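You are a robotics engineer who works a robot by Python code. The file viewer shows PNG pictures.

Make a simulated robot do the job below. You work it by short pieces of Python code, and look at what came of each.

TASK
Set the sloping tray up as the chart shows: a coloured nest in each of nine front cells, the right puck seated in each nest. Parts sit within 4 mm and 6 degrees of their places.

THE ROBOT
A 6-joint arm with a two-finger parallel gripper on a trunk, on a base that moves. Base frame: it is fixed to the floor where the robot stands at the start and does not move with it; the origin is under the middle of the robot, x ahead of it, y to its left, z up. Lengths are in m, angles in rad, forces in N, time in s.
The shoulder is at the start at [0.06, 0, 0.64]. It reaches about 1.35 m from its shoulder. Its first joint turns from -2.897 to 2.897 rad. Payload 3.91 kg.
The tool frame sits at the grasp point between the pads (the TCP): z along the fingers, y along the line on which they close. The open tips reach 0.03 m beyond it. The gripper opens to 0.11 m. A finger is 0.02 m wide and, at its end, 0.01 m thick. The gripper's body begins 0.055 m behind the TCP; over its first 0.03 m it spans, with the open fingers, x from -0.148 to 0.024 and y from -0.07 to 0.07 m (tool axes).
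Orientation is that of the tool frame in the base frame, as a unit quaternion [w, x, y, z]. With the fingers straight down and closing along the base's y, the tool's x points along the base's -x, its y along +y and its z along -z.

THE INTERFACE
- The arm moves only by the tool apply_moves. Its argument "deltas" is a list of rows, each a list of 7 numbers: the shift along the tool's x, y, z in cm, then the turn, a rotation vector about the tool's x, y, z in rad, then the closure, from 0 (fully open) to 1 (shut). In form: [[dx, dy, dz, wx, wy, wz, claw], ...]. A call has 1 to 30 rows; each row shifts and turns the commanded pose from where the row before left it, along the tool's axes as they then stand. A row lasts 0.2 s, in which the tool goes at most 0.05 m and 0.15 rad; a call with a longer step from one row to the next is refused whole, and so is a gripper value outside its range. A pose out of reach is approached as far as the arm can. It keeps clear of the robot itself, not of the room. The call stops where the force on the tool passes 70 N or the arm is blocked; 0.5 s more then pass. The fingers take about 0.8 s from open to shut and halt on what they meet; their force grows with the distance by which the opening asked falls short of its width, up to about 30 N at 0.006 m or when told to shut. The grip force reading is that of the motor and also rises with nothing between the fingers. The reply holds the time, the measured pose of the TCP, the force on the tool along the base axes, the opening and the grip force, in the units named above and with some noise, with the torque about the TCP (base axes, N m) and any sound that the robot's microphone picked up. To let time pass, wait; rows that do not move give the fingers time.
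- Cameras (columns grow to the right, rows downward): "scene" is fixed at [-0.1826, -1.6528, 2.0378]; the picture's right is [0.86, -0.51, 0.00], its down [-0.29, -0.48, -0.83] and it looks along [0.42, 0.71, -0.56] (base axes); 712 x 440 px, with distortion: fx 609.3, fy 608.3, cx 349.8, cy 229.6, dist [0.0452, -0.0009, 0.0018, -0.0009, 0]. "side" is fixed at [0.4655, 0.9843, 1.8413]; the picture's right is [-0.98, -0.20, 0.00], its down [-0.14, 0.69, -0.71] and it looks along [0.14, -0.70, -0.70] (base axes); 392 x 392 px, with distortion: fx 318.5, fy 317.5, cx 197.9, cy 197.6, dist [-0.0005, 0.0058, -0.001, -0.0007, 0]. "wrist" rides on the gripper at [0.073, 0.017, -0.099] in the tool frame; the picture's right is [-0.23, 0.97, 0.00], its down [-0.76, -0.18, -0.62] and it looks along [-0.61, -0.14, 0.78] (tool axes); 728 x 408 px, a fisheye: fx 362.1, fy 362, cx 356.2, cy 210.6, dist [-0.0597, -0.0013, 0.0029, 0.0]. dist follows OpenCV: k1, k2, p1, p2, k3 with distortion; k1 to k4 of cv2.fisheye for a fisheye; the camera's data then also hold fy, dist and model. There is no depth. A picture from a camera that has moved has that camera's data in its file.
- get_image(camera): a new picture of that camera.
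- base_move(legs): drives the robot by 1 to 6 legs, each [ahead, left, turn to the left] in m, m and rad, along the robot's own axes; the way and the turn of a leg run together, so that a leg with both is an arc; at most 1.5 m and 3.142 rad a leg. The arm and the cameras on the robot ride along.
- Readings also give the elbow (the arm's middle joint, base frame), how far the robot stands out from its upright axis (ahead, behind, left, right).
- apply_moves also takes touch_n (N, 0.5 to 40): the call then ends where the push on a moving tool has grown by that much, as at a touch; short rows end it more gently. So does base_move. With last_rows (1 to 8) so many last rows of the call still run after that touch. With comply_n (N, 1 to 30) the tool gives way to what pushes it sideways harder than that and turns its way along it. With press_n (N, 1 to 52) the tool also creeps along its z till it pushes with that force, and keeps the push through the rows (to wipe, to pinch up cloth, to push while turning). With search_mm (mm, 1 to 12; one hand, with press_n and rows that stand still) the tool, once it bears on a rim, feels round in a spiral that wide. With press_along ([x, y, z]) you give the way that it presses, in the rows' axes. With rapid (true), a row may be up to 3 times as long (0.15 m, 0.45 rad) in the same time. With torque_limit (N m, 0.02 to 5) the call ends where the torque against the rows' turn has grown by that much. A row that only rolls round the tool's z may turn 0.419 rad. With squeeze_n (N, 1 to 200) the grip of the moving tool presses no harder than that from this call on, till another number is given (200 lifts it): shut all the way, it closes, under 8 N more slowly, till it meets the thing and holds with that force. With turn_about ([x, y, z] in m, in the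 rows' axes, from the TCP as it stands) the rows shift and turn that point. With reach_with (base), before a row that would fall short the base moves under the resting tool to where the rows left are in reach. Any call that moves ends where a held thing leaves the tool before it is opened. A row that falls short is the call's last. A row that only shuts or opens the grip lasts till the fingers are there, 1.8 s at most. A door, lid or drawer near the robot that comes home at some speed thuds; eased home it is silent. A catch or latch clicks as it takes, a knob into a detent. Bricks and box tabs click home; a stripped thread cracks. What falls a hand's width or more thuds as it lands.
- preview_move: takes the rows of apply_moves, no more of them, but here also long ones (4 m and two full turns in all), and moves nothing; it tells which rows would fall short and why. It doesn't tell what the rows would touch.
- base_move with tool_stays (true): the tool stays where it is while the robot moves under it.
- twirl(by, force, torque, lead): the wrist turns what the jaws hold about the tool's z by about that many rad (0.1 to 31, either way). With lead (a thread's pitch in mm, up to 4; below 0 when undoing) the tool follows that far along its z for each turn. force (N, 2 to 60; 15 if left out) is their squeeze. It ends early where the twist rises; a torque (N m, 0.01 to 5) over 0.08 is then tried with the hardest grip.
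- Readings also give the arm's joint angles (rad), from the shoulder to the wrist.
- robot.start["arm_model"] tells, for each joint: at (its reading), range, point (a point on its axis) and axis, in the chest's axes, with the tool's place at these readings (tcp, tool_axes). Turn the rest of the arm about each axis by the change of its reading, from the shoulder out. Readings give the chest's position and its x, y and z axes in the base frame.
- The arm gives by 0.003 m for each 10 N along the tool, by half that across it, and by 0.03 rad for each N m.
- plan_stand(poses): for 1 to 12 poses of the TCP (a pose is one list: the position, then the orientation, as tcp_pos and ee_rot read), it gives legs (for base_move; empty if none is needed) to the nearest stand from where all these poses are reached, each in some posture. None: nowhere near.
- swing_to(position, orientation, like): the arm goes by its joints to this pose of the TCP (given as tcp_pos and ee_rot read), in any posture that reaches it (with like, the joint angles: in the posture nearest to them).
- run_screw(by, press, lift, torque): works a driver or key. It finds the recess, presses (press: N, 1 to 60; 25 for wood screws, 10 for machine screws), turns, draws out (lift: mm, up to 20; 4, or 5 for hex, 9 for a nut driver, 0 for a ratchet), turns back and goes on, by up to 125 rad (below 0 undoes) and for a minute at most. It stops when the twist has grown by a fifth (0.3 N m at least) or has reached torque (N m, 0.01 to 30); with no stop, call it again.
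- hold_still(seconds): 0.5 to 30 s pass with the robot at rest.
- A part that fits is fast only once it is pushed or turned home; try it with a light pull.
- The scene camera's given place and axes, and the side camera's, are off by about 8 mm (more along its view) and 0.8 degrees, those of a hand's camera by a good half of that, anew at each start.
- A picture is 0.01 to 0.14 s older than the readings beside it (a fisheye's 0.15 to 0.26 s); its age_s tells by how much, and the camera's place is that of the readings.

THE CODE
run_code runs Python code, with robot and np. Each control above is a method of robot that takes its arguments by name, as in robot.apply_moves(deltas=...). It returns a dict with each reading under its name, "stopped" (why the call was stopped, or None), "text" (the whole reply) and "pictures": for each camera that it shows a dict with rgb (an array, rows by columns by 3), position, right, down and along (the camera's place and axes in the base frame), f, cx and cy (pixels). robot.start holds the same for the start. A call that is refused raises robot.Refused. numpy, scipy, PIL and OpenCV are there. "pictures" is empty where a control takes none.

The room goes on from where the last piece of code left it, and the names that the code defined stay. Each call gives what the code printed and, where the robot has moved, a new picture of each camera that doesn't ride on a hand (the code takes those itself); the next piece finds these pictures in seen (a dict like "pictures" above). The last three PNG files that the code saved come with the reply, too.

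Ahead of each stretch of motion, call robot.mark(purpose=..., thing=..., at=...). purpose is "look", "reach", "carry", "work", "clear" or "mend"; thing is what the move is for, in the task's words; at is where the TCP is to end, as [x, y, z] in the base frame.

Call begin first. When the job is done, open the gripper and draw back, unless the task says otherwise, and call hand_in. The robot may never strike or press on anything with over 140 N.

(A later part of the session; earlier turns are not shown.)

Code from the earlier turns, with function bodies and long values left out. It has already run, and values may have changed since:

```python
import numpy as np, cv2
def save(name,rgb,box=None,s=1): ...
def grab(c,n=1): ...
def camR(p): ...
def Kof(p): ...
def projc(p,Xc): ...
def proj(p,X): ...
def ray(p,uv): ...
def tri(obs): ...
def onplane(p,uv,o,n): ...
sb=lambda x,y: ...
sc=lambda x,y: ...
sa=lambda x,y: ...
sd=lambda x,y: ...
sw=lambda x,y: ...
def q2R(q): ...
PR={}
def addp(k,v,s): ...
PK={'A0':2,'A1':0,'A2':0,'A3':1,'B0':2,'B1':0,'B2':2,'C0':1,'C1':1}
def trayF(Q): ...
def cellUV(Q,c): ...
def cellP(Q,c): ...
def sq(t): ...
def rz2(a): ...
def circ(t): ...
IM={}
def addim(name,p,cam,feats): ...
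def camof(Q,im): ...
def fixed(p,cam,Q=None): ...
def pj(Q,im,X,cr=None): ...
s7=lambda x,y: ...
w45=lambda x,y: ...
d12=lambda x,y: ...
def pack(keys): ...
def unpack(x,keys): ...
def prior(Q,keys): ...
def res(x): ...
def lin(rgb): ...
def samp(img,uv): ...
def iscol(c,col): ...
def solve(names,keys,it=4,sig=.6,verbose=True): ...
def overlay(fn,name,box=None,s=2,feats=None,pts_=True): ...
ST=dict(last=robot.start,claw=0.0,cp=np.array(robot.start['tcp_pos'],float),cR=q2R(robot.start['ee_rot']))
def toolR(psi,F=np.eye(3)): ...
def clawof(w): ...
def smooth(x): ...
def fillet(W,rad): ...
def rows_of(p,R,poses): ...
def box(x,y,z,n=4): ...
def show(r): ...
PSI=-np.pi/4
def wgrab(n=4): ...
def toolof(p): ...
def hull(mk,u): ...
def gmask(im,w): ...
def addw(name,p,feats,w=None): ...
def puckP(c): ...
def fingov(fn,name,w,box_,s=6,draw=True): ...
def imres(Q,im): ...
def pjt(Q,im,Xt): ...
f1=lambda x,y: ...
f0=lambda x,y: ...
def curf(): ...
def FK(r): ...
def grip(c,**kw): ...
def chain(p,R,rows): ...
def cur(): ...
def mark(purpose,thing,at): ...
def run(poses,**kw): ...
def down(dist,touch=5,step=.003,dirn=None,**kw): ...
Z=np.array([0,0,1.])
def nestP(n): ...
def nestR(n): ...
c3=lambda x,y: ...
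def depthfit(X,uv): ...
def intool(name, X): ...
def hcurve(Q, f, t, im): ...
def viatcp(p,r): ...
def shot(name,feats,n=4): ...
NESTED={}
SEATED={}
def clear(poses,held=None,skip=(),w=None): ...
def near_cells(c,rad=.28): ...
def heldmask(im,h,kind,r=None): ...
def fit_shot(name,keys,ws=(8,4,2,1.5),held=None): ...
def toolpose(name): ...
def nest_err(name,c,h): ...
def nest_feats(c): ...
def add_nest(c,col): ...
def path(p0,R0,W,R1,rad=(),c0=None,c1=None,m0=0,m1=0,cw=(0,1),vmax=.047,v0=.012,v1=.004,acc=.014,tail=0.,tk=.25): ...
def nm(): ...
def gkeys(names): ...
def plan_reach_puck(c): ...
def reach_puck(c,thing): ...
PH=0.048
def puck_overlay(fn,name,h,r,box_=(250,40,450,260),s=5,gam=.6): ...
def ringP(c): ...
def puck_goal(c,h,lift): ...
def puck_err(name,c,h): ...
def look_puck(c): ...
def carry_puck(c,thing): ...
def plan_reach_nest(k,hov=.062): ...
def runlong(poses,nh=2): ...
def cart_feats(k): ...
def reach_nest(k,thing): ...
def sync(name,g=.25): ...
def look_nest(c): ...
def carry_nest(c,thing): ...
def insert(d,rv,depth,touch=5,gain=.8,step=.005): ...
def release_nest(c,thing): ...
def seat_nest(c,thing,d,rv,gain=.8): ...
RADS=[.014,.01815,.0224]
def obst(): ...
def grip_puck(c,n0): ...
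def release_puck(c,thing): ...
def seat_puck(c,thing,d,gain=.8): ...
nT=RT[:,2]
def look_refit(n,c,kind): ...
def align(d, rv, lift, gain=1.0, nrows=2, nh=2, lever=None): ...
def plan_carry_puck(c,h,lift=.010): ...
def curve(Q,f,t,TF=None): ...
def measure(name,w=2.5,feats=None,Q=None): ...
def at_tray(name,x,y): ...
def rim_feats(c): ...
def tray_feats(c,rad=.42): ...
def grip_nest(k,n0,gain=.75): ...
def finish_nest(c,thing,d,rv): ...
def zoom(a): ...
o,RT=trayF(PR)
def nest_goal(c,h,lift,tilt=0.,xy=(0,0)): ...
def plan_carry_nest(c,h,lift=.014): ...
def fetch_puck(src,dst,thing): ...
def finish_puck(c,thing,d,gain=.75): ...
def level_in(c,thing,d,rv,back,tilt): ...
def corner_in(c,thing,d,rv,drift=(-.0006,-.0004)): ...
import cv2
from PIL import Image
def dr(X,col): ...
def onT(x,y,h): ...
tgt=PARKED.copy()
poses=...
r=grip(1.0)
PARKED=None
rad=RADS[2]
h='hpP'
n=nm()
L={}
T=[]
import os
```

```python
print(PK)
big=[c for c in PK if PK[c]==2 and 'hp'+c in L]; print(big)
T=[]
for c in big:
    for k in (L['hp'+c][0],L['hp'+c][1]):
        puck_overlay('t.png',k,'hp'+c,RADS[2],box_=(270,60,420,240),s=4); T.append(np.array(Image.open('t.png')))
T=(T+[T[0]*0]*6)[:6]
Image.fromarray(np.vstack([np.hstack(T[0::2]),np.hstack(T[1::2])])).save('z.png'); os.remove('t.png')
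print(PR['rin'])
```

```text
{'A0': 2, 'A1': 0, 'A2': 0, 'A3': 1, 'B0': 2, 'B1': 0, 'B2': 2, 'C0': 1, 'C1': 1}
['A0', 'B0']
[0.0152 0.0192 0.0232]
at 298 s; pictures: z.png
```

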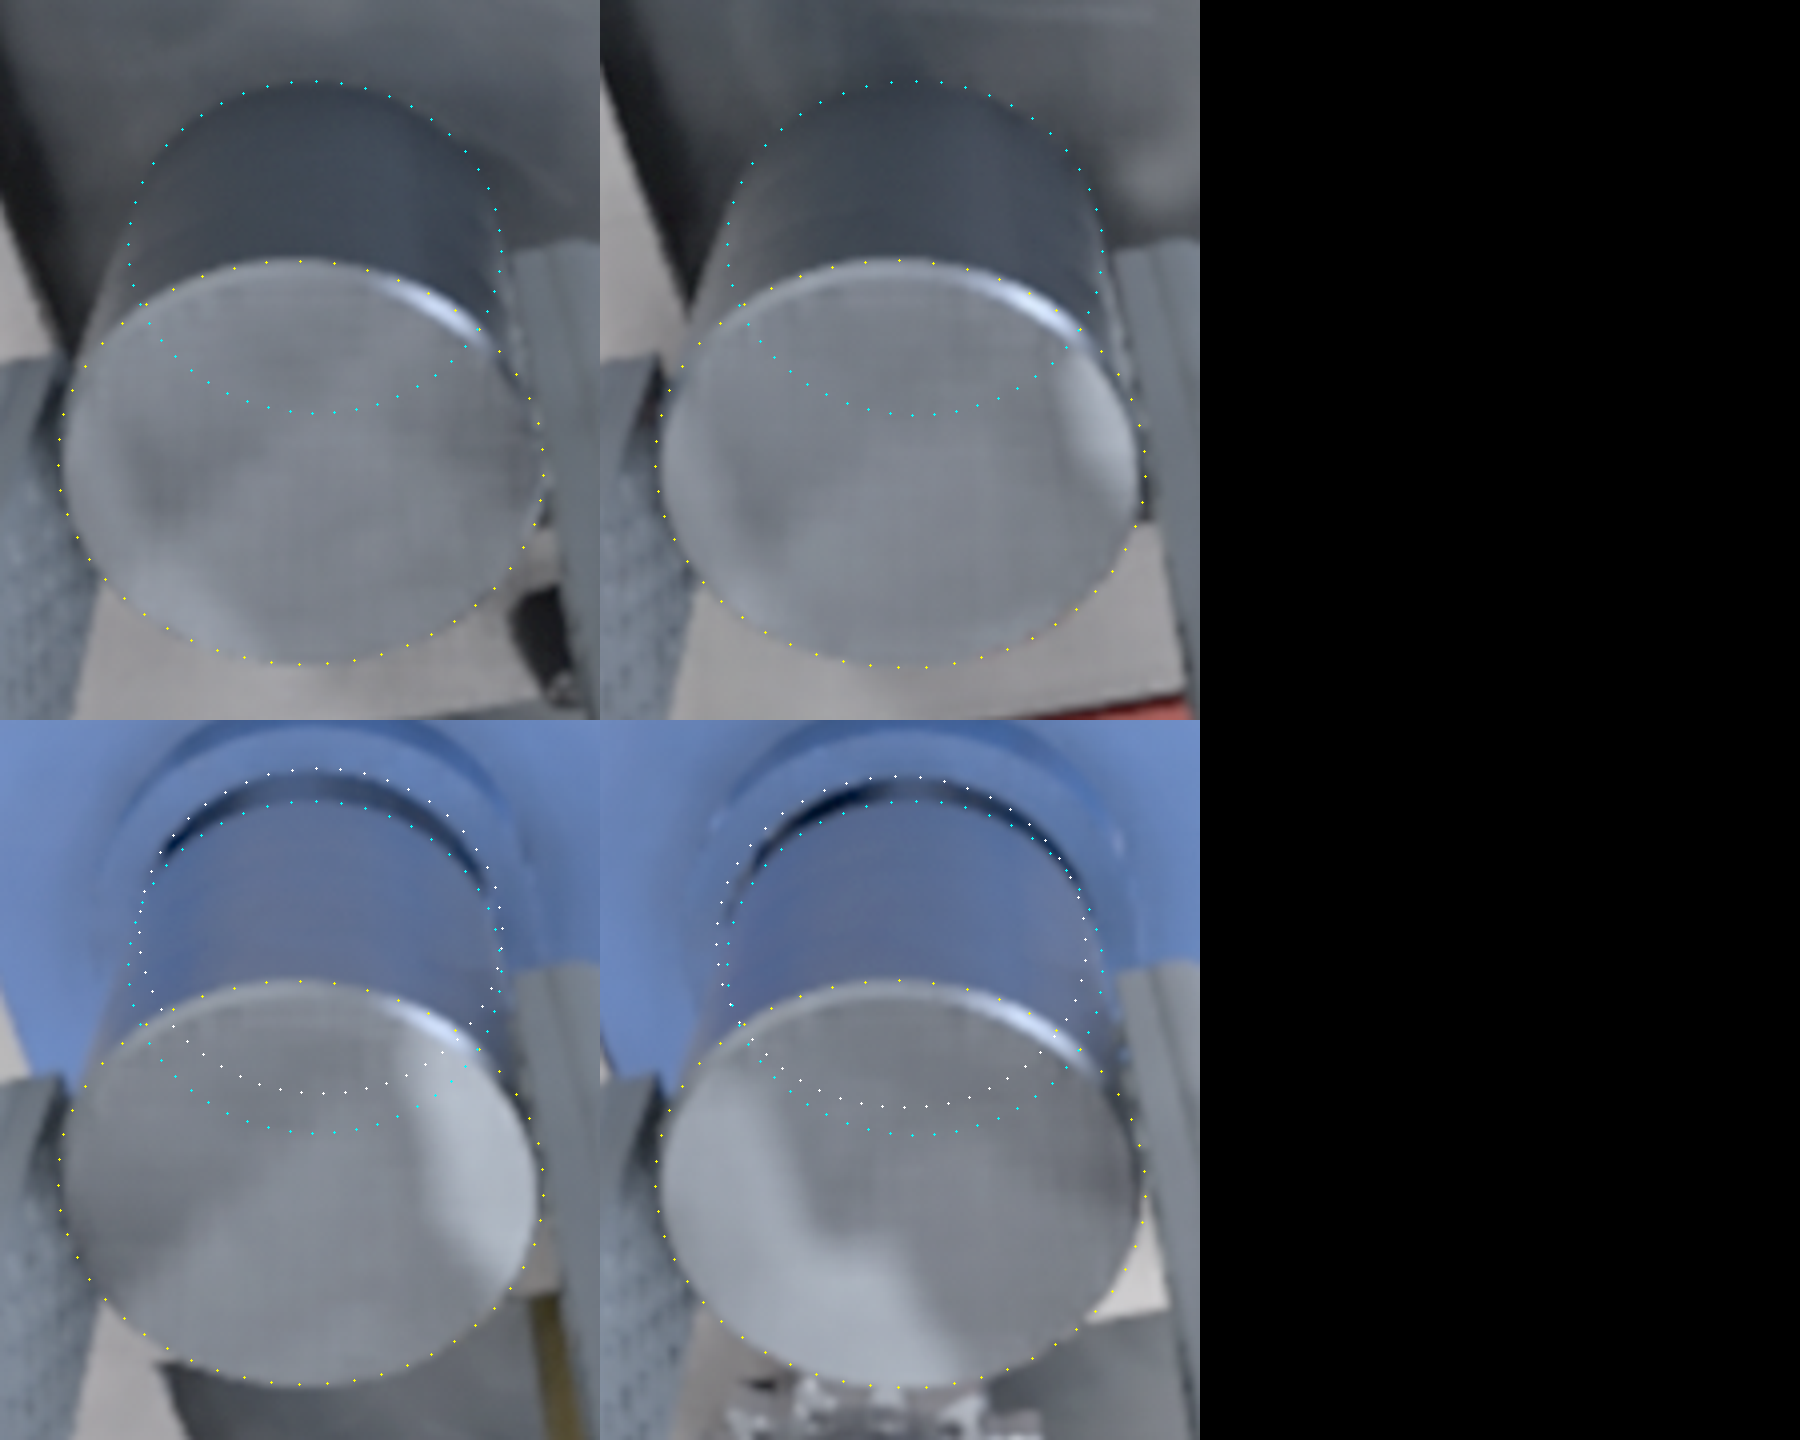

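```python
import scipy.optimize as so
im=IM[n]; t=np.arange(0,4,.01)
def ext(v):
    a=pjt(PR,im,np.array([v[0],0,v[1]])+np.c_[circ(t)*rad,np.zeros(len(t))]); b=pjt(PR,im,np.array([v[0],0,v[1]])+np.c_[circ(t)*rad,np.full(len(t),PH)])
    return np.array([a[:,1].min(),a[:,1].max(),b[:,1].min()])
tg=40+(np.array([417,937,199])+.5)/5-.5
s_=so.least_squares(lambda v:ext(v/1000)-tg,[-1,14]); print(s_.x,s_.fun)
addp(h,[s_.x[0]/1000,0,s_.x[1]/1000,0,0,0],[.0005,.00015,.0004,.001,.001,.001]); puck_overlay('c.png',n,h,rad)
p0,R0=ST['cp'],ST['cR']; tgt,R1=puck_goal('A3',h,.010); hg=lambda p:(p-o)@nT
poses=path(p0,R0,[p0+Z*.13,np.array([.42,-.25,1.04]),tgt+nT*(.14-hg(tgt)),tgt],R1,rad=[(.07,.12),(.2,.2),(.07,.04)],m0=.14,m1=.08,v0=.009,v1=.003,acc=.011,tail=.02,tk=.38,vmax=.047)
print(clear(poses,'puck',skip=['nA3'],w=2*rad)); print(robot.preview_move(deltas=rows_of(ST['cp'],ST['cR'],poses)[:30])['text'][:200])
for p,R,c in poses: print(np.round(p,3), round(float(hg(p)),3))
```

```text
[ 0.8327 11.558 ] [ 0.7953 -0.3021 -0.7782]
(27, [('screw', 34), ('rim', 65), ('sB2', 78), ('teethC3', 79), ('nB2', 80)])
every row is in reach
[ 0.329 -0.781  0.879] 0.008
[ 0.329 -0.781  0.903] 0.032
[ 0.33  -0.78   0.937] 0.066
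[ 0.333 -0.758  0.974] 0.103
[ 0.34  -0.718  0.995] 0.122
[ 0.348 -0.674  1.004] 0.13
[ 0.355 -0.63   1.008] 0.133
[ 0.363 -0.585  1.011] 0.136
[ 0.37  -0.54   1.015] 0.139
[ 0.378 -0.495  1.019] 0.142
[ 0.386 -0.451  1.023] 0.145
[ 0.394 -0.406  1.027] 0.147
[ 0.404 -0.362  1.03 ] 0.149
[ 0.417 -0.318  1.033] 0.151
[ 0.431 -0.275  1.036] 0.152
[ 0.449 -0.233  1.038] 0.152
[ 0.469 -0.193  1.04 ] 0.151
[ 0.494 -0.154  1.041] 0.15
[ 0.521 -0.118  1.042] 0.147
[ 0.545 -0.086  1.042] 0.144
[ 0.565 -0.061  1.04 ] 0.139
[ 0.58  -0.042  1.031] 0.129
[ 0.588 -0.033  1.018] 0.115
[ 0.591 -0.031  1.008] 0.105
[ 0.592 -0.031  1.001] 0.097
[ 0.593 -0.031  0.996] 0.092
[ 0.593 -0.031  0.992] 0.089
at 298 s; pictures: scene, side, c.png
```

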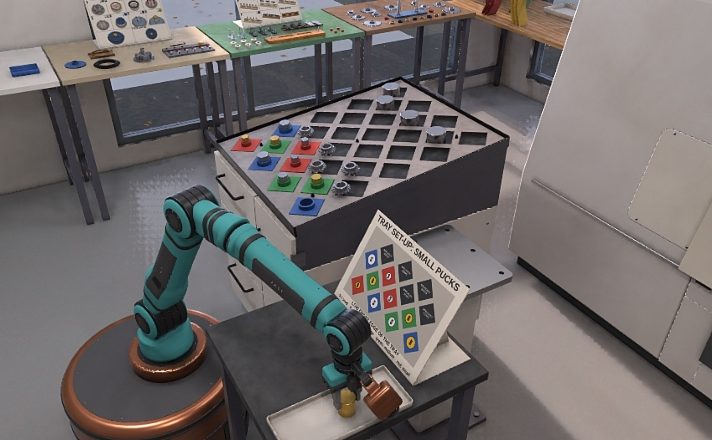

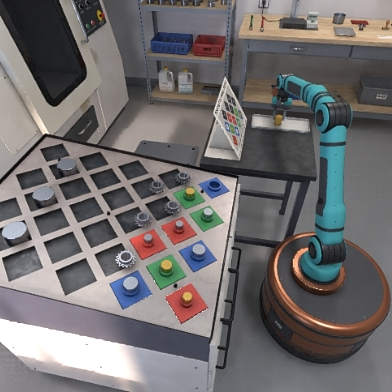

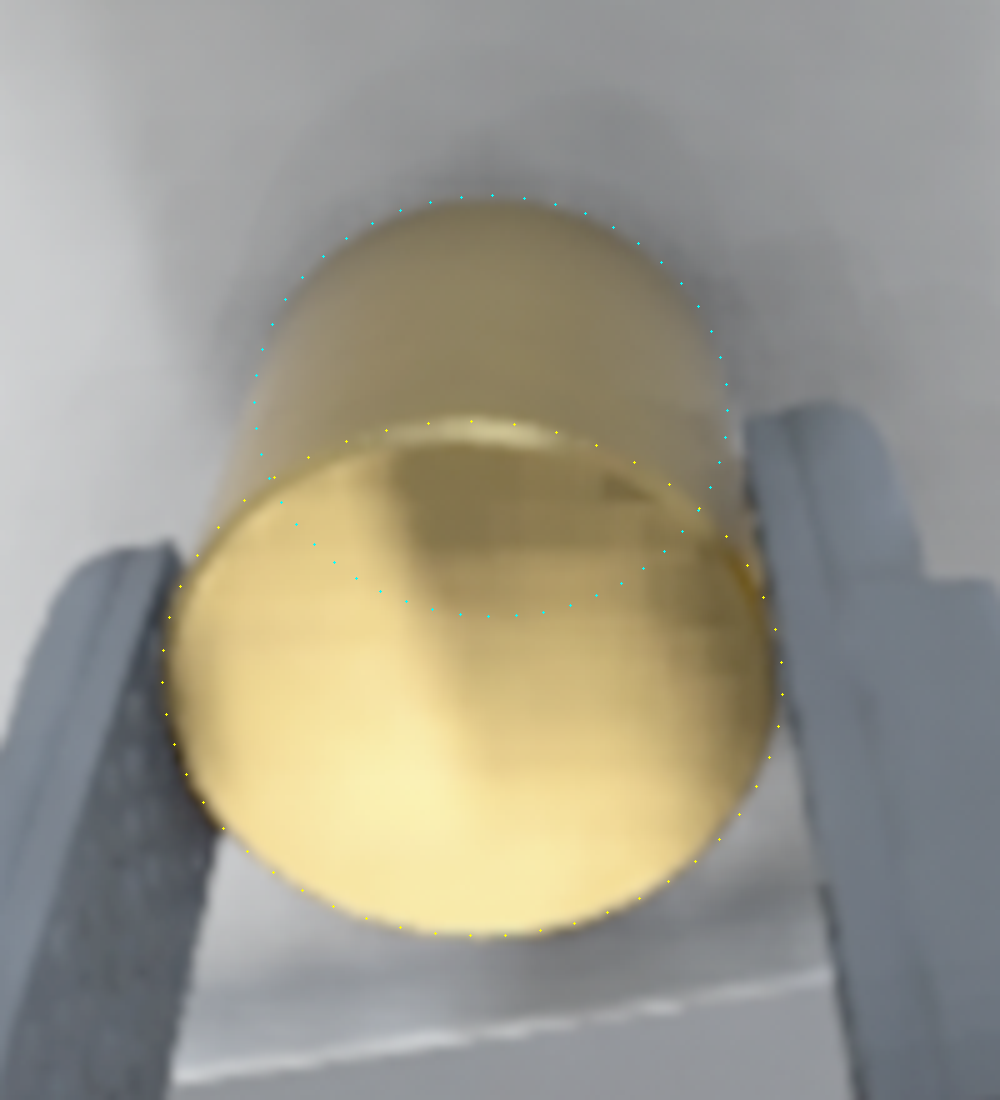

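```python
addp(h,[.0001,0,.0127,0,0,0],[.0005,.00015,.0004,.001,.001,.001])
tgt,R1=puck_goal('A3',h,.008)
poses=path(p0,R0,[p0+Z*.13,np.array([.42,-.25,1.04]),tgt+nT*(.14-hg(tgt)),tgt],R1,rad=[(.07,.12),(.2,.2),(.07,.04)],m0=.14,m1=.08,v0=.009,v1=.003,acc=.011,tail=.02,tk=.38,vmax=.047)
print(clear(poses,'puck',skip=['nA3'],w=2*rad))
mark('carry','large brass puck',puck_goal('A3',h,-.026)[0]); runlong(poses); n,d,rv=look_puck('A3')
```

```text
(27, [('screw', 34), ('rim', 65), ('sB2', 78), ('teethC3', 79), ('nB2', 79)])
t 303.9 tcp [0.593, -0.0311, 0.9905] F [-1.0, -0.5, -5.8] T [-0.04, 0.03, 0.0] w 0.0442 gf 30.7 stopped None ['mean force: [0.13, 0.28, -6.99]']
   off from aim mm [ 0.2 -0.8 -0.7] mrad [ 1.3  1.4 -3.4] rows 29 cam-tcp [ 0.2 -1.   0. ]
W111 n 272 mad 0.23 e [-0.4  2.  -2.1  0.3  0.8 -0. ] ('hpP', array([ 0.2, -0.2, 12.9,  0.1,  0.1, -0. ]))
W111 n 270 mad 0.21 e [ 0.3  2.1 -1.5  0.2  0.5  0. ] ('hpP', array([ 0.2, -0.2, 12.9,  0.1,  0.1, -0. ])) ('nA3', array([ 0.4,  0.6, -0.3]))
puck foot vs bore (tool axes) mm [ 0.3 -0.8 -6.9] mrad [1.5 3.3 4. ]
at 304 s; pictures: scene, side, b.png
```

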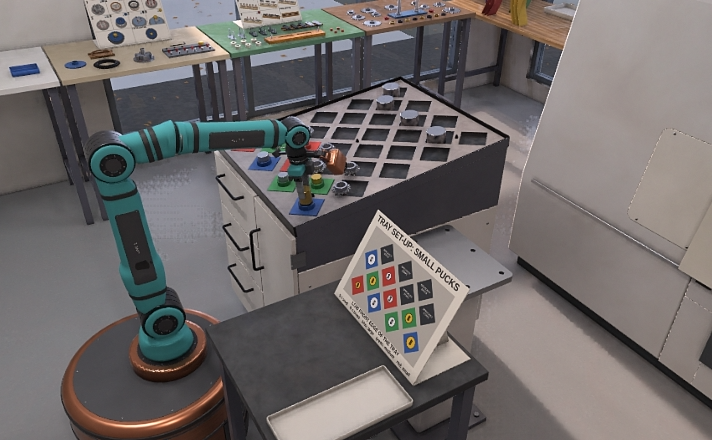

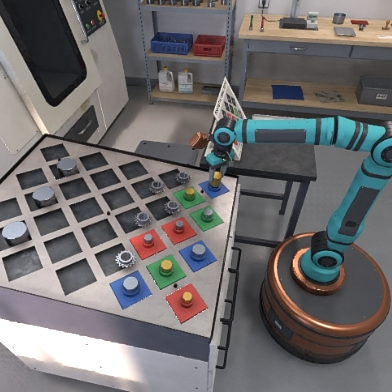

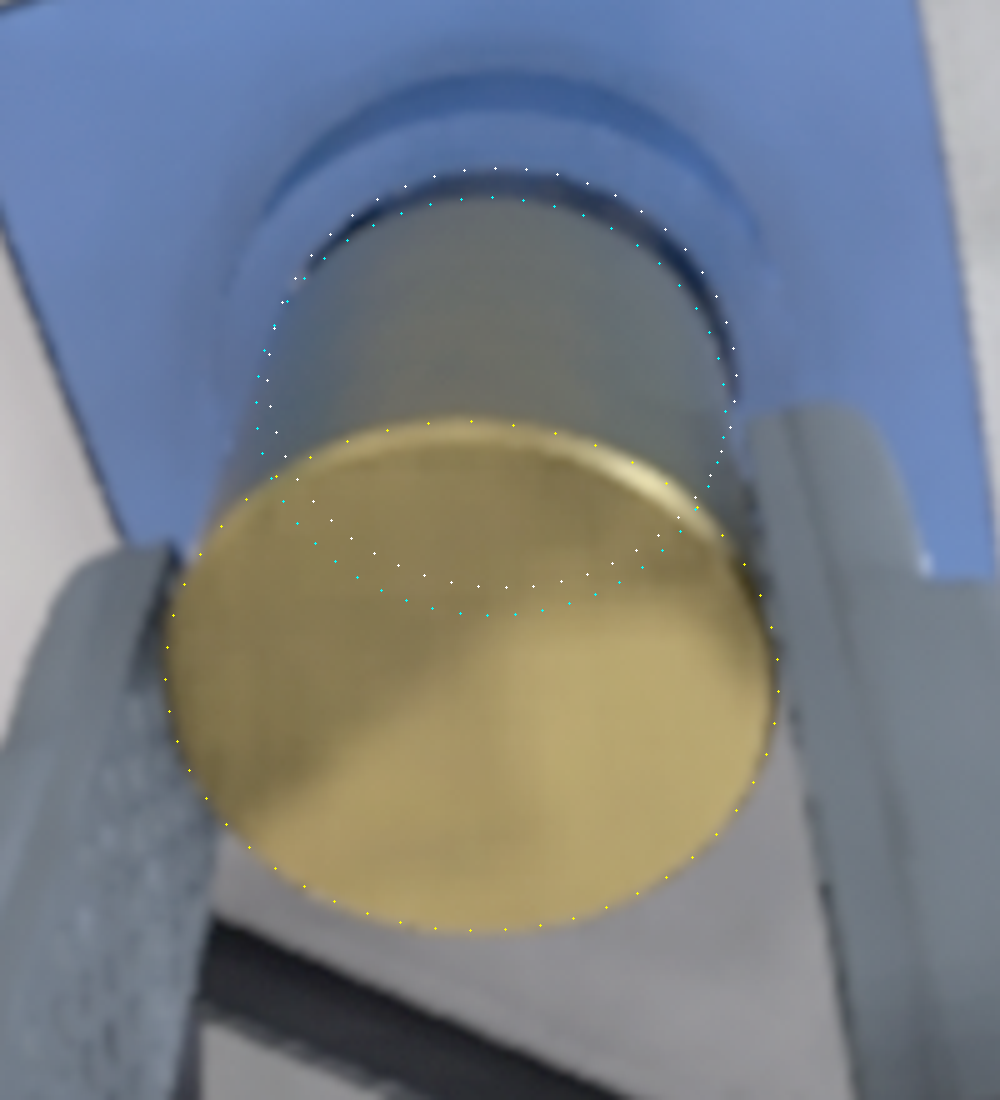

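```python
r=insert(d,np.zeros(3),.031,touch=7,gain=.7); n,d,rv=look_puck('A3')
if d[2]>.0245:
    n=release_puck('A3','large brass puck')
    if not r['stopped']: ST['cp']=ST['cp']-nT*.0035
else: print('NOT HOME')
```

```text
t 306.6 tcp [0.5965, -0.0311, 0.957] F [-0.5, 0.0, -5.4] T [0.01, 0.08, 0.02] w 0.0442 gf 29.4 stopped stopped in row 9: the force on the tool changed by as much as was asked; the commanded pose now lies on the row's line, as far along as the tool got []
   off from aim mm [-1.  -1.1 -0.9] mrad [ 1.5  0.8 -3.5] rows 9 cam-tcp [-1.5  0.9  1. ]
W112 n 221 mad 0.21 e [ 0.9  2.7 -0.9  1.1  0.6  0.6] ('hpP', array([ 0.2, -0.2, 12.9,  0.1,  0.1, -0. ]))
W112 n 216 mad 0.17 e [ 0.5  2.8 -1.2  1.2  0.7  0.6] ('hpP', array([ 0.2, -0.2, 12.8,  0.1,  0.1, -0. ])) ('nA3', array([0.5, 0.7, 0.2]))
puck foot vs bore (tool axes) mm [-0.6  0.4 26.7] mrad [1.9 4.8 3.8]
t 307.3 tcp [0.5961, -0.0315, 0.957] F [-0.2, -0.8, 0.3] T [-0.01, 0.01, -0.02] w 0.0624 gf 0.0 stopped None ['mean force: [-0.33, 0.0, -1.69]']
W113 n 244 mad 0.21 e [ 1.5  2.  -0.2  1.   0.7  0.7] ('sA3', array([ 1.4,  0.3, 39.7, 22.4])) ('nA3', array([0.5, 0.7, 0.2]))
   sync mrad [ 2.7  4.5 -3.5]
at 307 s; pictures: scene, side, b.png, a.png
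```

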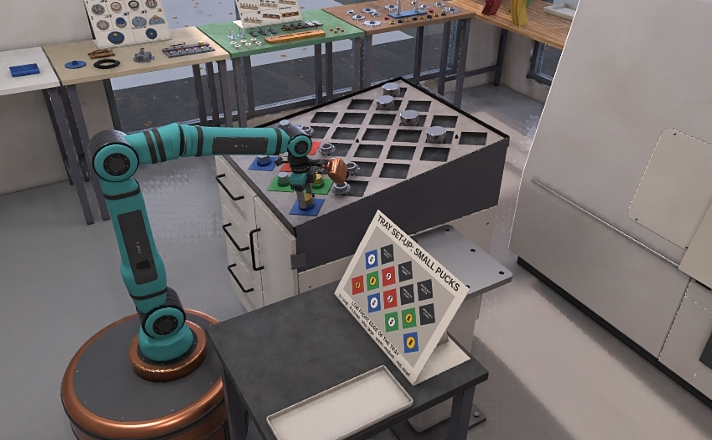

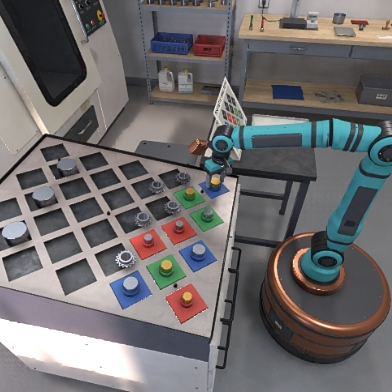

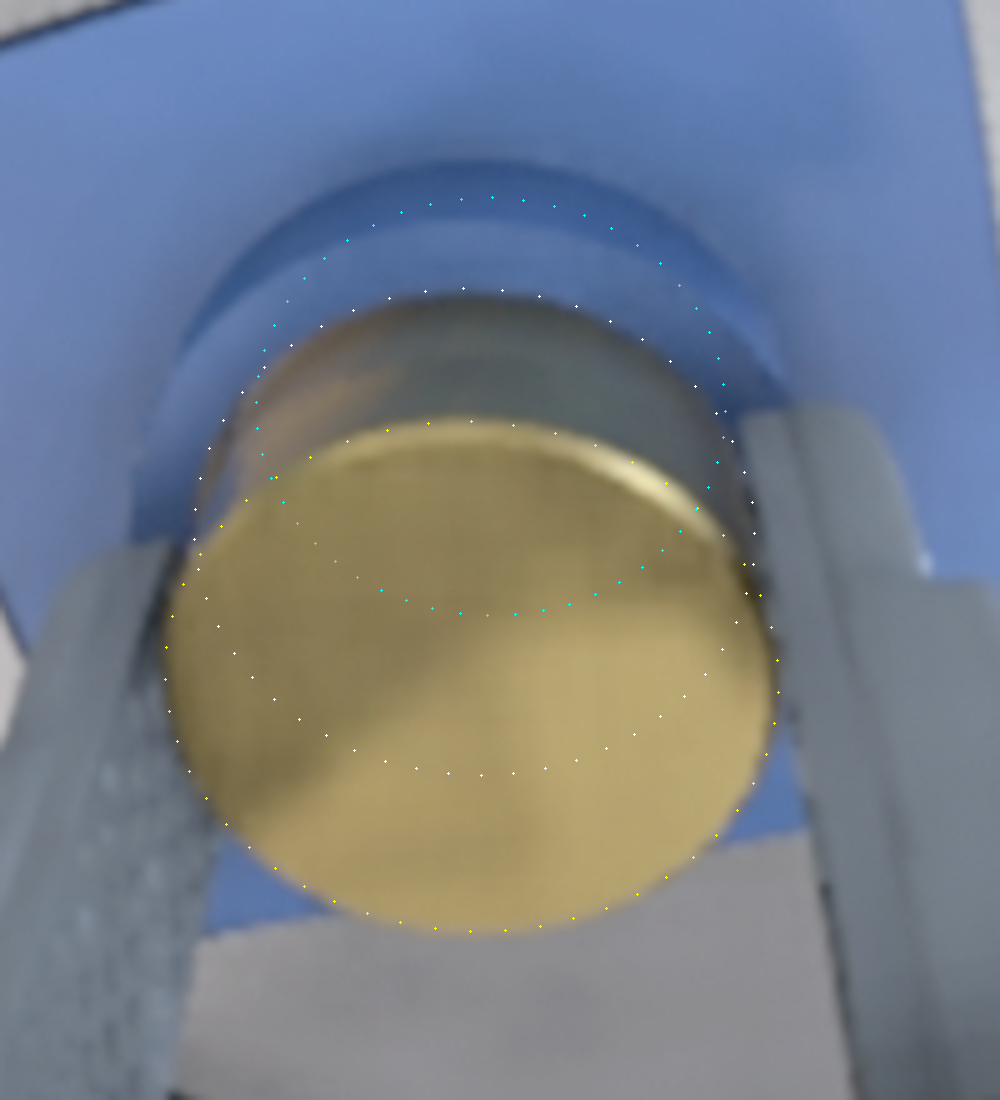

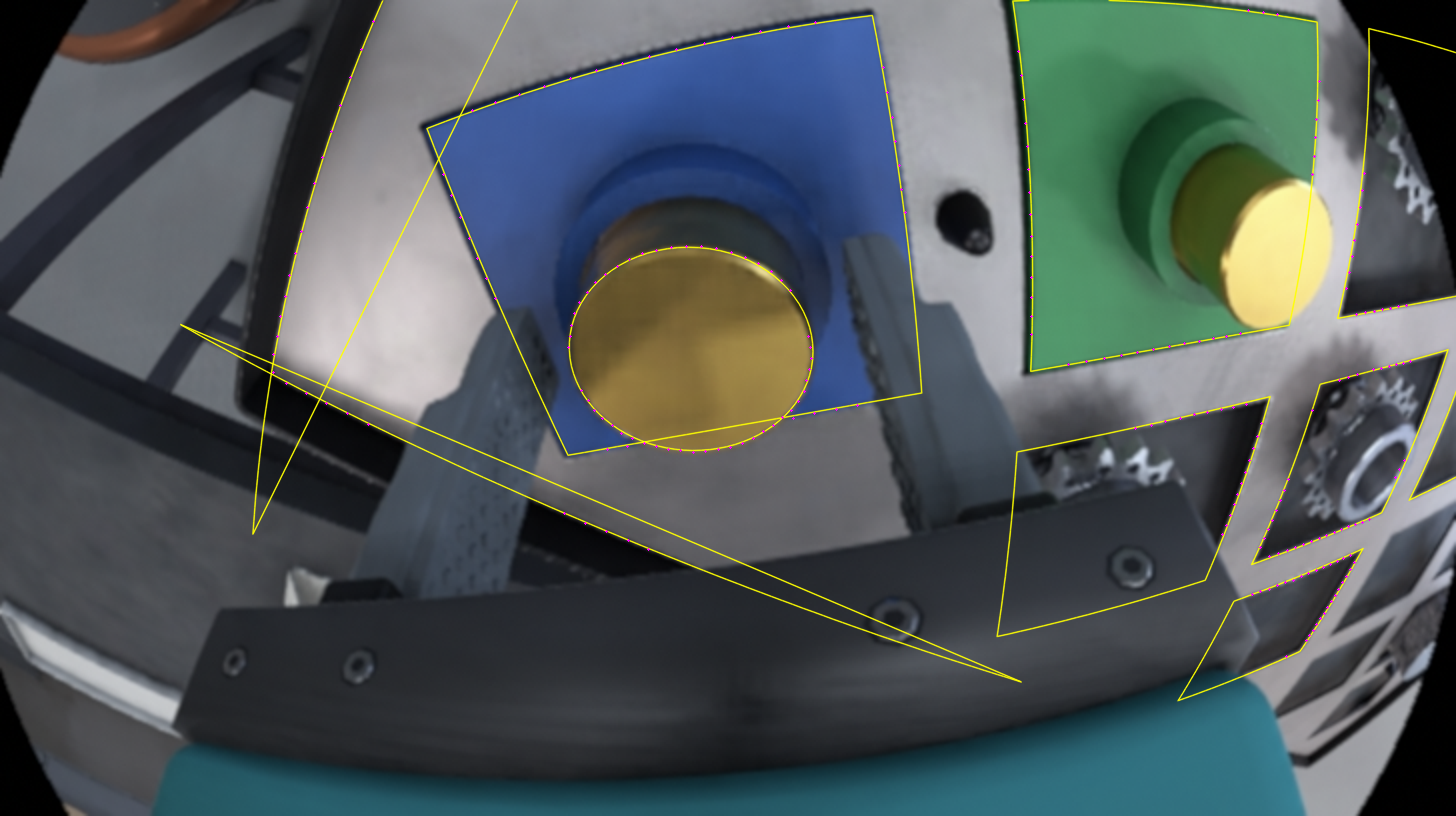

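```python
p0,R0=ST['cp'],ST['cR']; end=np.array([.47,-.05,1.16])
poses=path(p0,R0,[p0+nT*.11,end],toolR(PSI),rad=[(.06,.08)],c1=0.,cw=(.2,.9),m0=.05,m1=.01,v0=.01,v1=.008,acc=.011,vmax=.042)
print(clear(poses)); print(robot.preview_move(deltas=rows_of(p0,R0,poses))['text'][:200])
mark('clear','large brass puck',end); runlong(poses,1)
gs=grab('scene',10); gd=grab('side',10); gw=wgrab(4)
Image.fromarray(gs['rgb']).crop((205,95,475,385)).resize((1350,1450),Image.BICUBIC).save('a.png')
Image.fromarray(gd['rgb']).crop((90,160,250,330)).resize((1120,1190),Image.BICUBIC).save('b.png')
Image.fromarray(gw['rgb']).resize((1456,816),Image.BICUBIC).save('c.png')
```

```text
(9, [('sA3', 7), ('nA3', 8), ('screw', 18), ('nB2', 61), ('teethC3', 66)])
every row is in reach
t 310.3 tcp [0.4685, -0.05, 1.1611] F [-0.2, 0.1, 0.0] T [0.0, -0.01, -0.01] w 0.1084 gf 0.2 stopped None []
   off from aim mm [-1.5  0.   1.1] mrad [-4.5 -0.6  0.3] rows 10 cam-tcp [0.9 0.4 2.1]
at 310 s; pictures: scene, side, a.png, b.png, c.png
```

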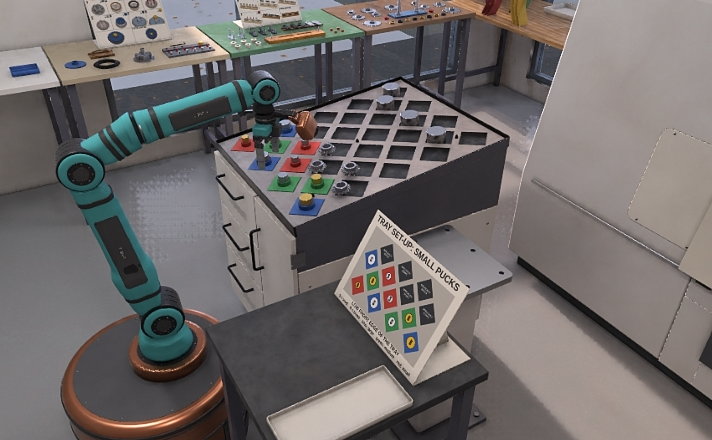

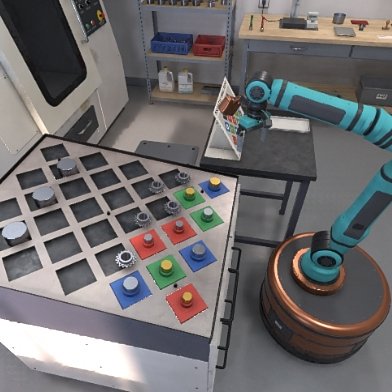

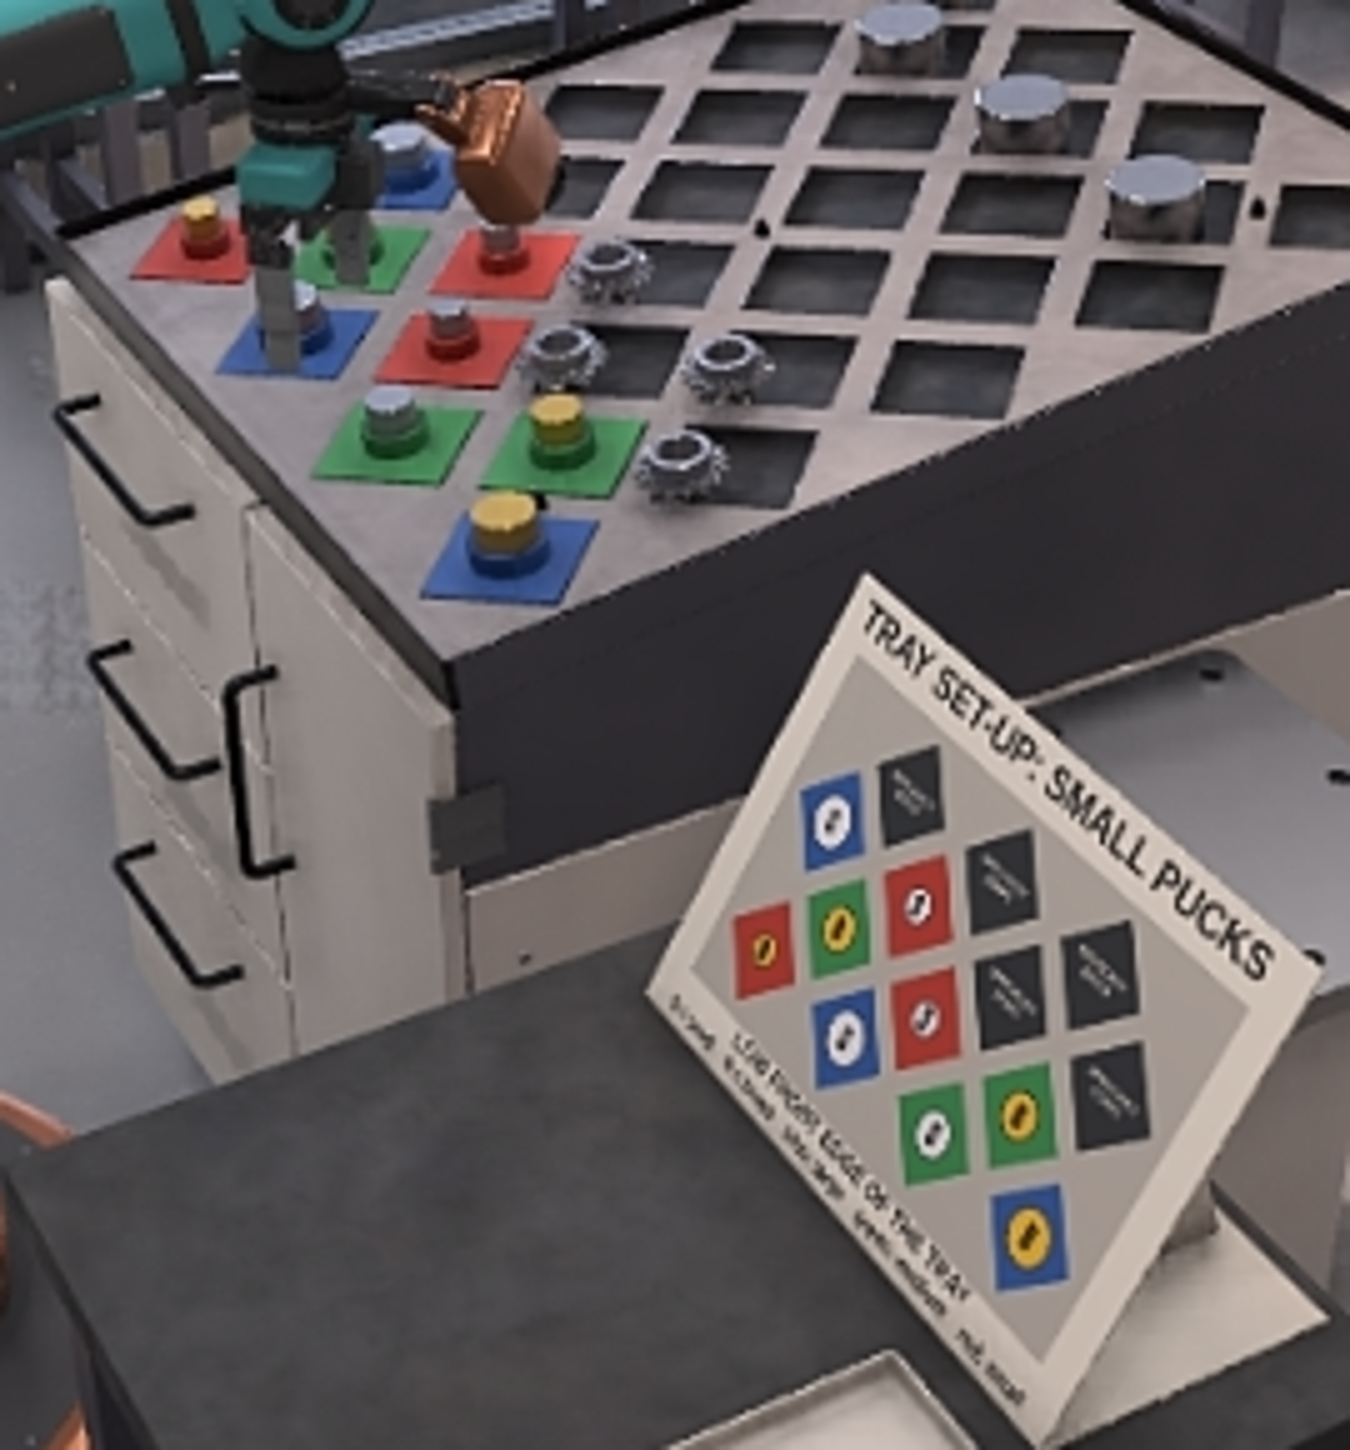

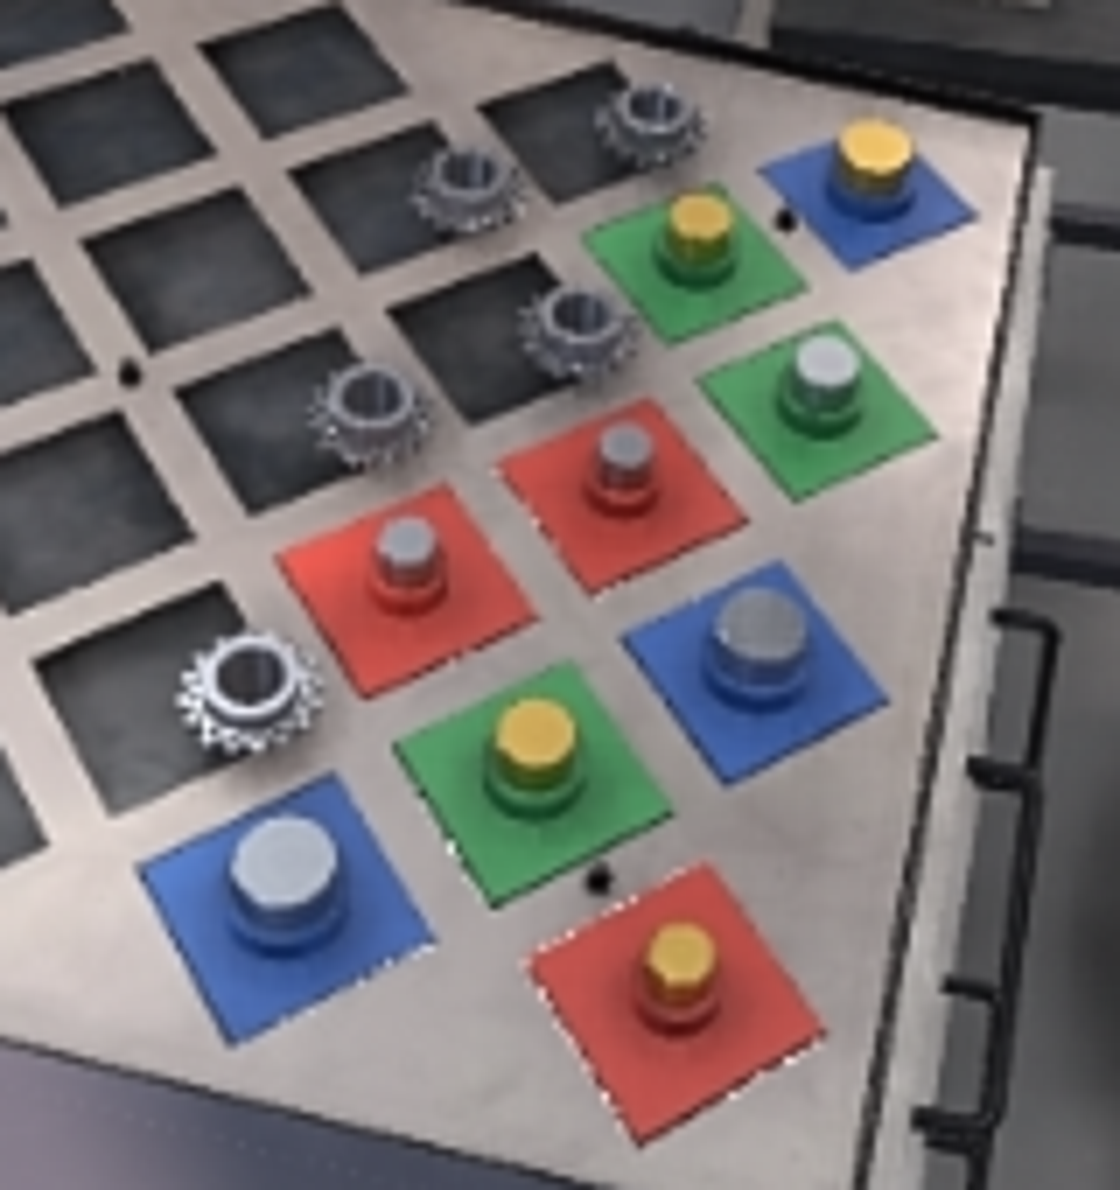

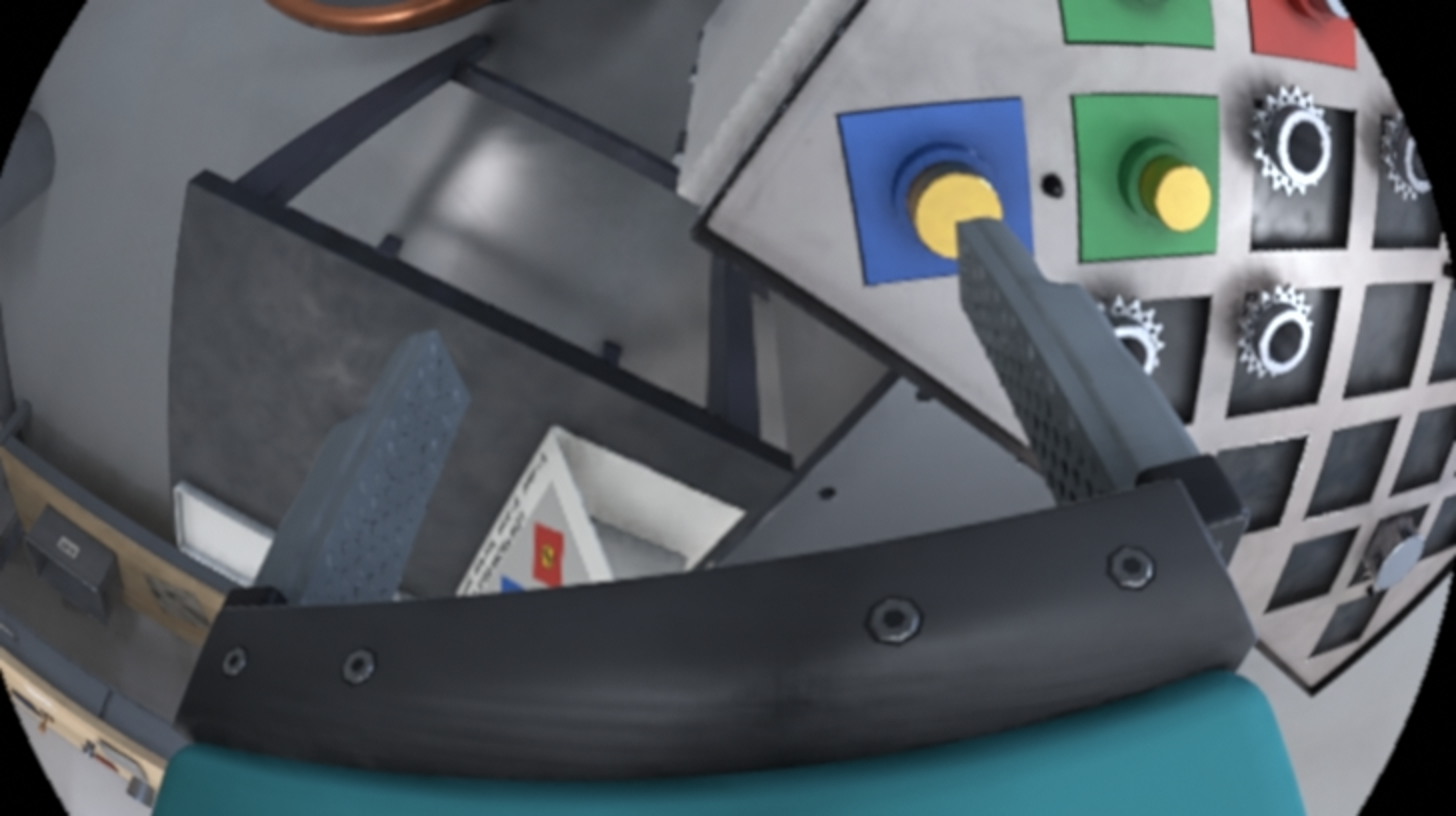

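```python
for c in sorted(SEATED): print(c,NESTED[c],'nest dx,dy mm / yaw mrad',np.round(PR['n'+c]*1000,1),'puck dx,dy,top,r mm',np.round(PR['s'+c]*1000,1))
q=fixed(gd,'D'); K=7; x0,y0,x1,y1=90,160,250,330
im=cv2.resize(gd['rgb'][y0:y1,x0:x1],None,fx=K,fy=K,interpolation=cv2.INTER_CUBIC).copy(); o_,R_=trayF(PR)
for c in SEATED:
    P=cellP(PR,c); t=np.linspace(0,4,41)
    for X in (P+np.c_[circ(t)*SEATED[c],np.full(41,.04)]@R_.T, curve(PR,('tplate',c,NESTED[c]),np.linspace(0,3.999,81))):
        u=(proj(q,X)[:,:2]-[x0,y0]+.5)*K-.5; cv2.polylines(im,[np.round(u).astype(np.int32)],True,(255,255,255),1,cv2.LINE_AA)
Image.fromarray(im).save('a.png')
A=robot.start['pictures']
Image.fromarray(np.vstack([np.hstack([A['scene']['rgb'][24:416],A['side']['rgb']]),np.hstack([gs['rgb'][24:416],gd['rgb']])])).resize((1656,1176),Image.BICUBIC).save('b.png')
```

```text
A0 r nest dx,dy mm / yaw mrad [ 0.3 -0.5  0.5] puck dx,dy,top,r mm [-0.1  0.3 42.  14.1]
A1 b nest dx,dy mm / yaw mrad [-0.3 -0.4 -0.5] puck dx,dy,top,r mm [ 0.1 -0.  39.3 22.4]
A2 g nest dx,dy mm / yaw mrad [-0.3  0.6  0.1] puck dx,dy,top,r mm [-0.3  0.6 40.1 18.2]
A3 b nest dx,dy mm / yaw mrad [0.5 0.7 0.2] puck dx,dy,top,r mm [ 1.4  0.3 39.7 22.4]
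B0 g nest dx,dy mm / yaw mrad [-0.2 -0.6 -3.7] puck dx,dy,top,r mm [ 0.1 -0.9 41.1 18.1]
B1 r nest dx,dy mm / yaw mrad [ 0.6  0.1 -0.2] puck dx,dy,top,r mm [ 0.5  0.  41.2 14.2]
B2 g nest dx,dy mm / yaw mrad [-0.  1. -2.] puck dx,dy,top,r mm [-0.5  1.4 39.9 18.3]
C0 b nest dx,dy mm / yaw mrad [-0.9  0.5  2.9] puck dx,dy,top,r mm [-0.4 -0.2 39.4 22.4]
C1 r nest dx,dy mm / yaw mrad [-0.8  0.  -4.5] puck dx,dy,top,r mm [-0.7  0.5 42.1 14.1]
at 310 s; pictures: a.png, b.png
```

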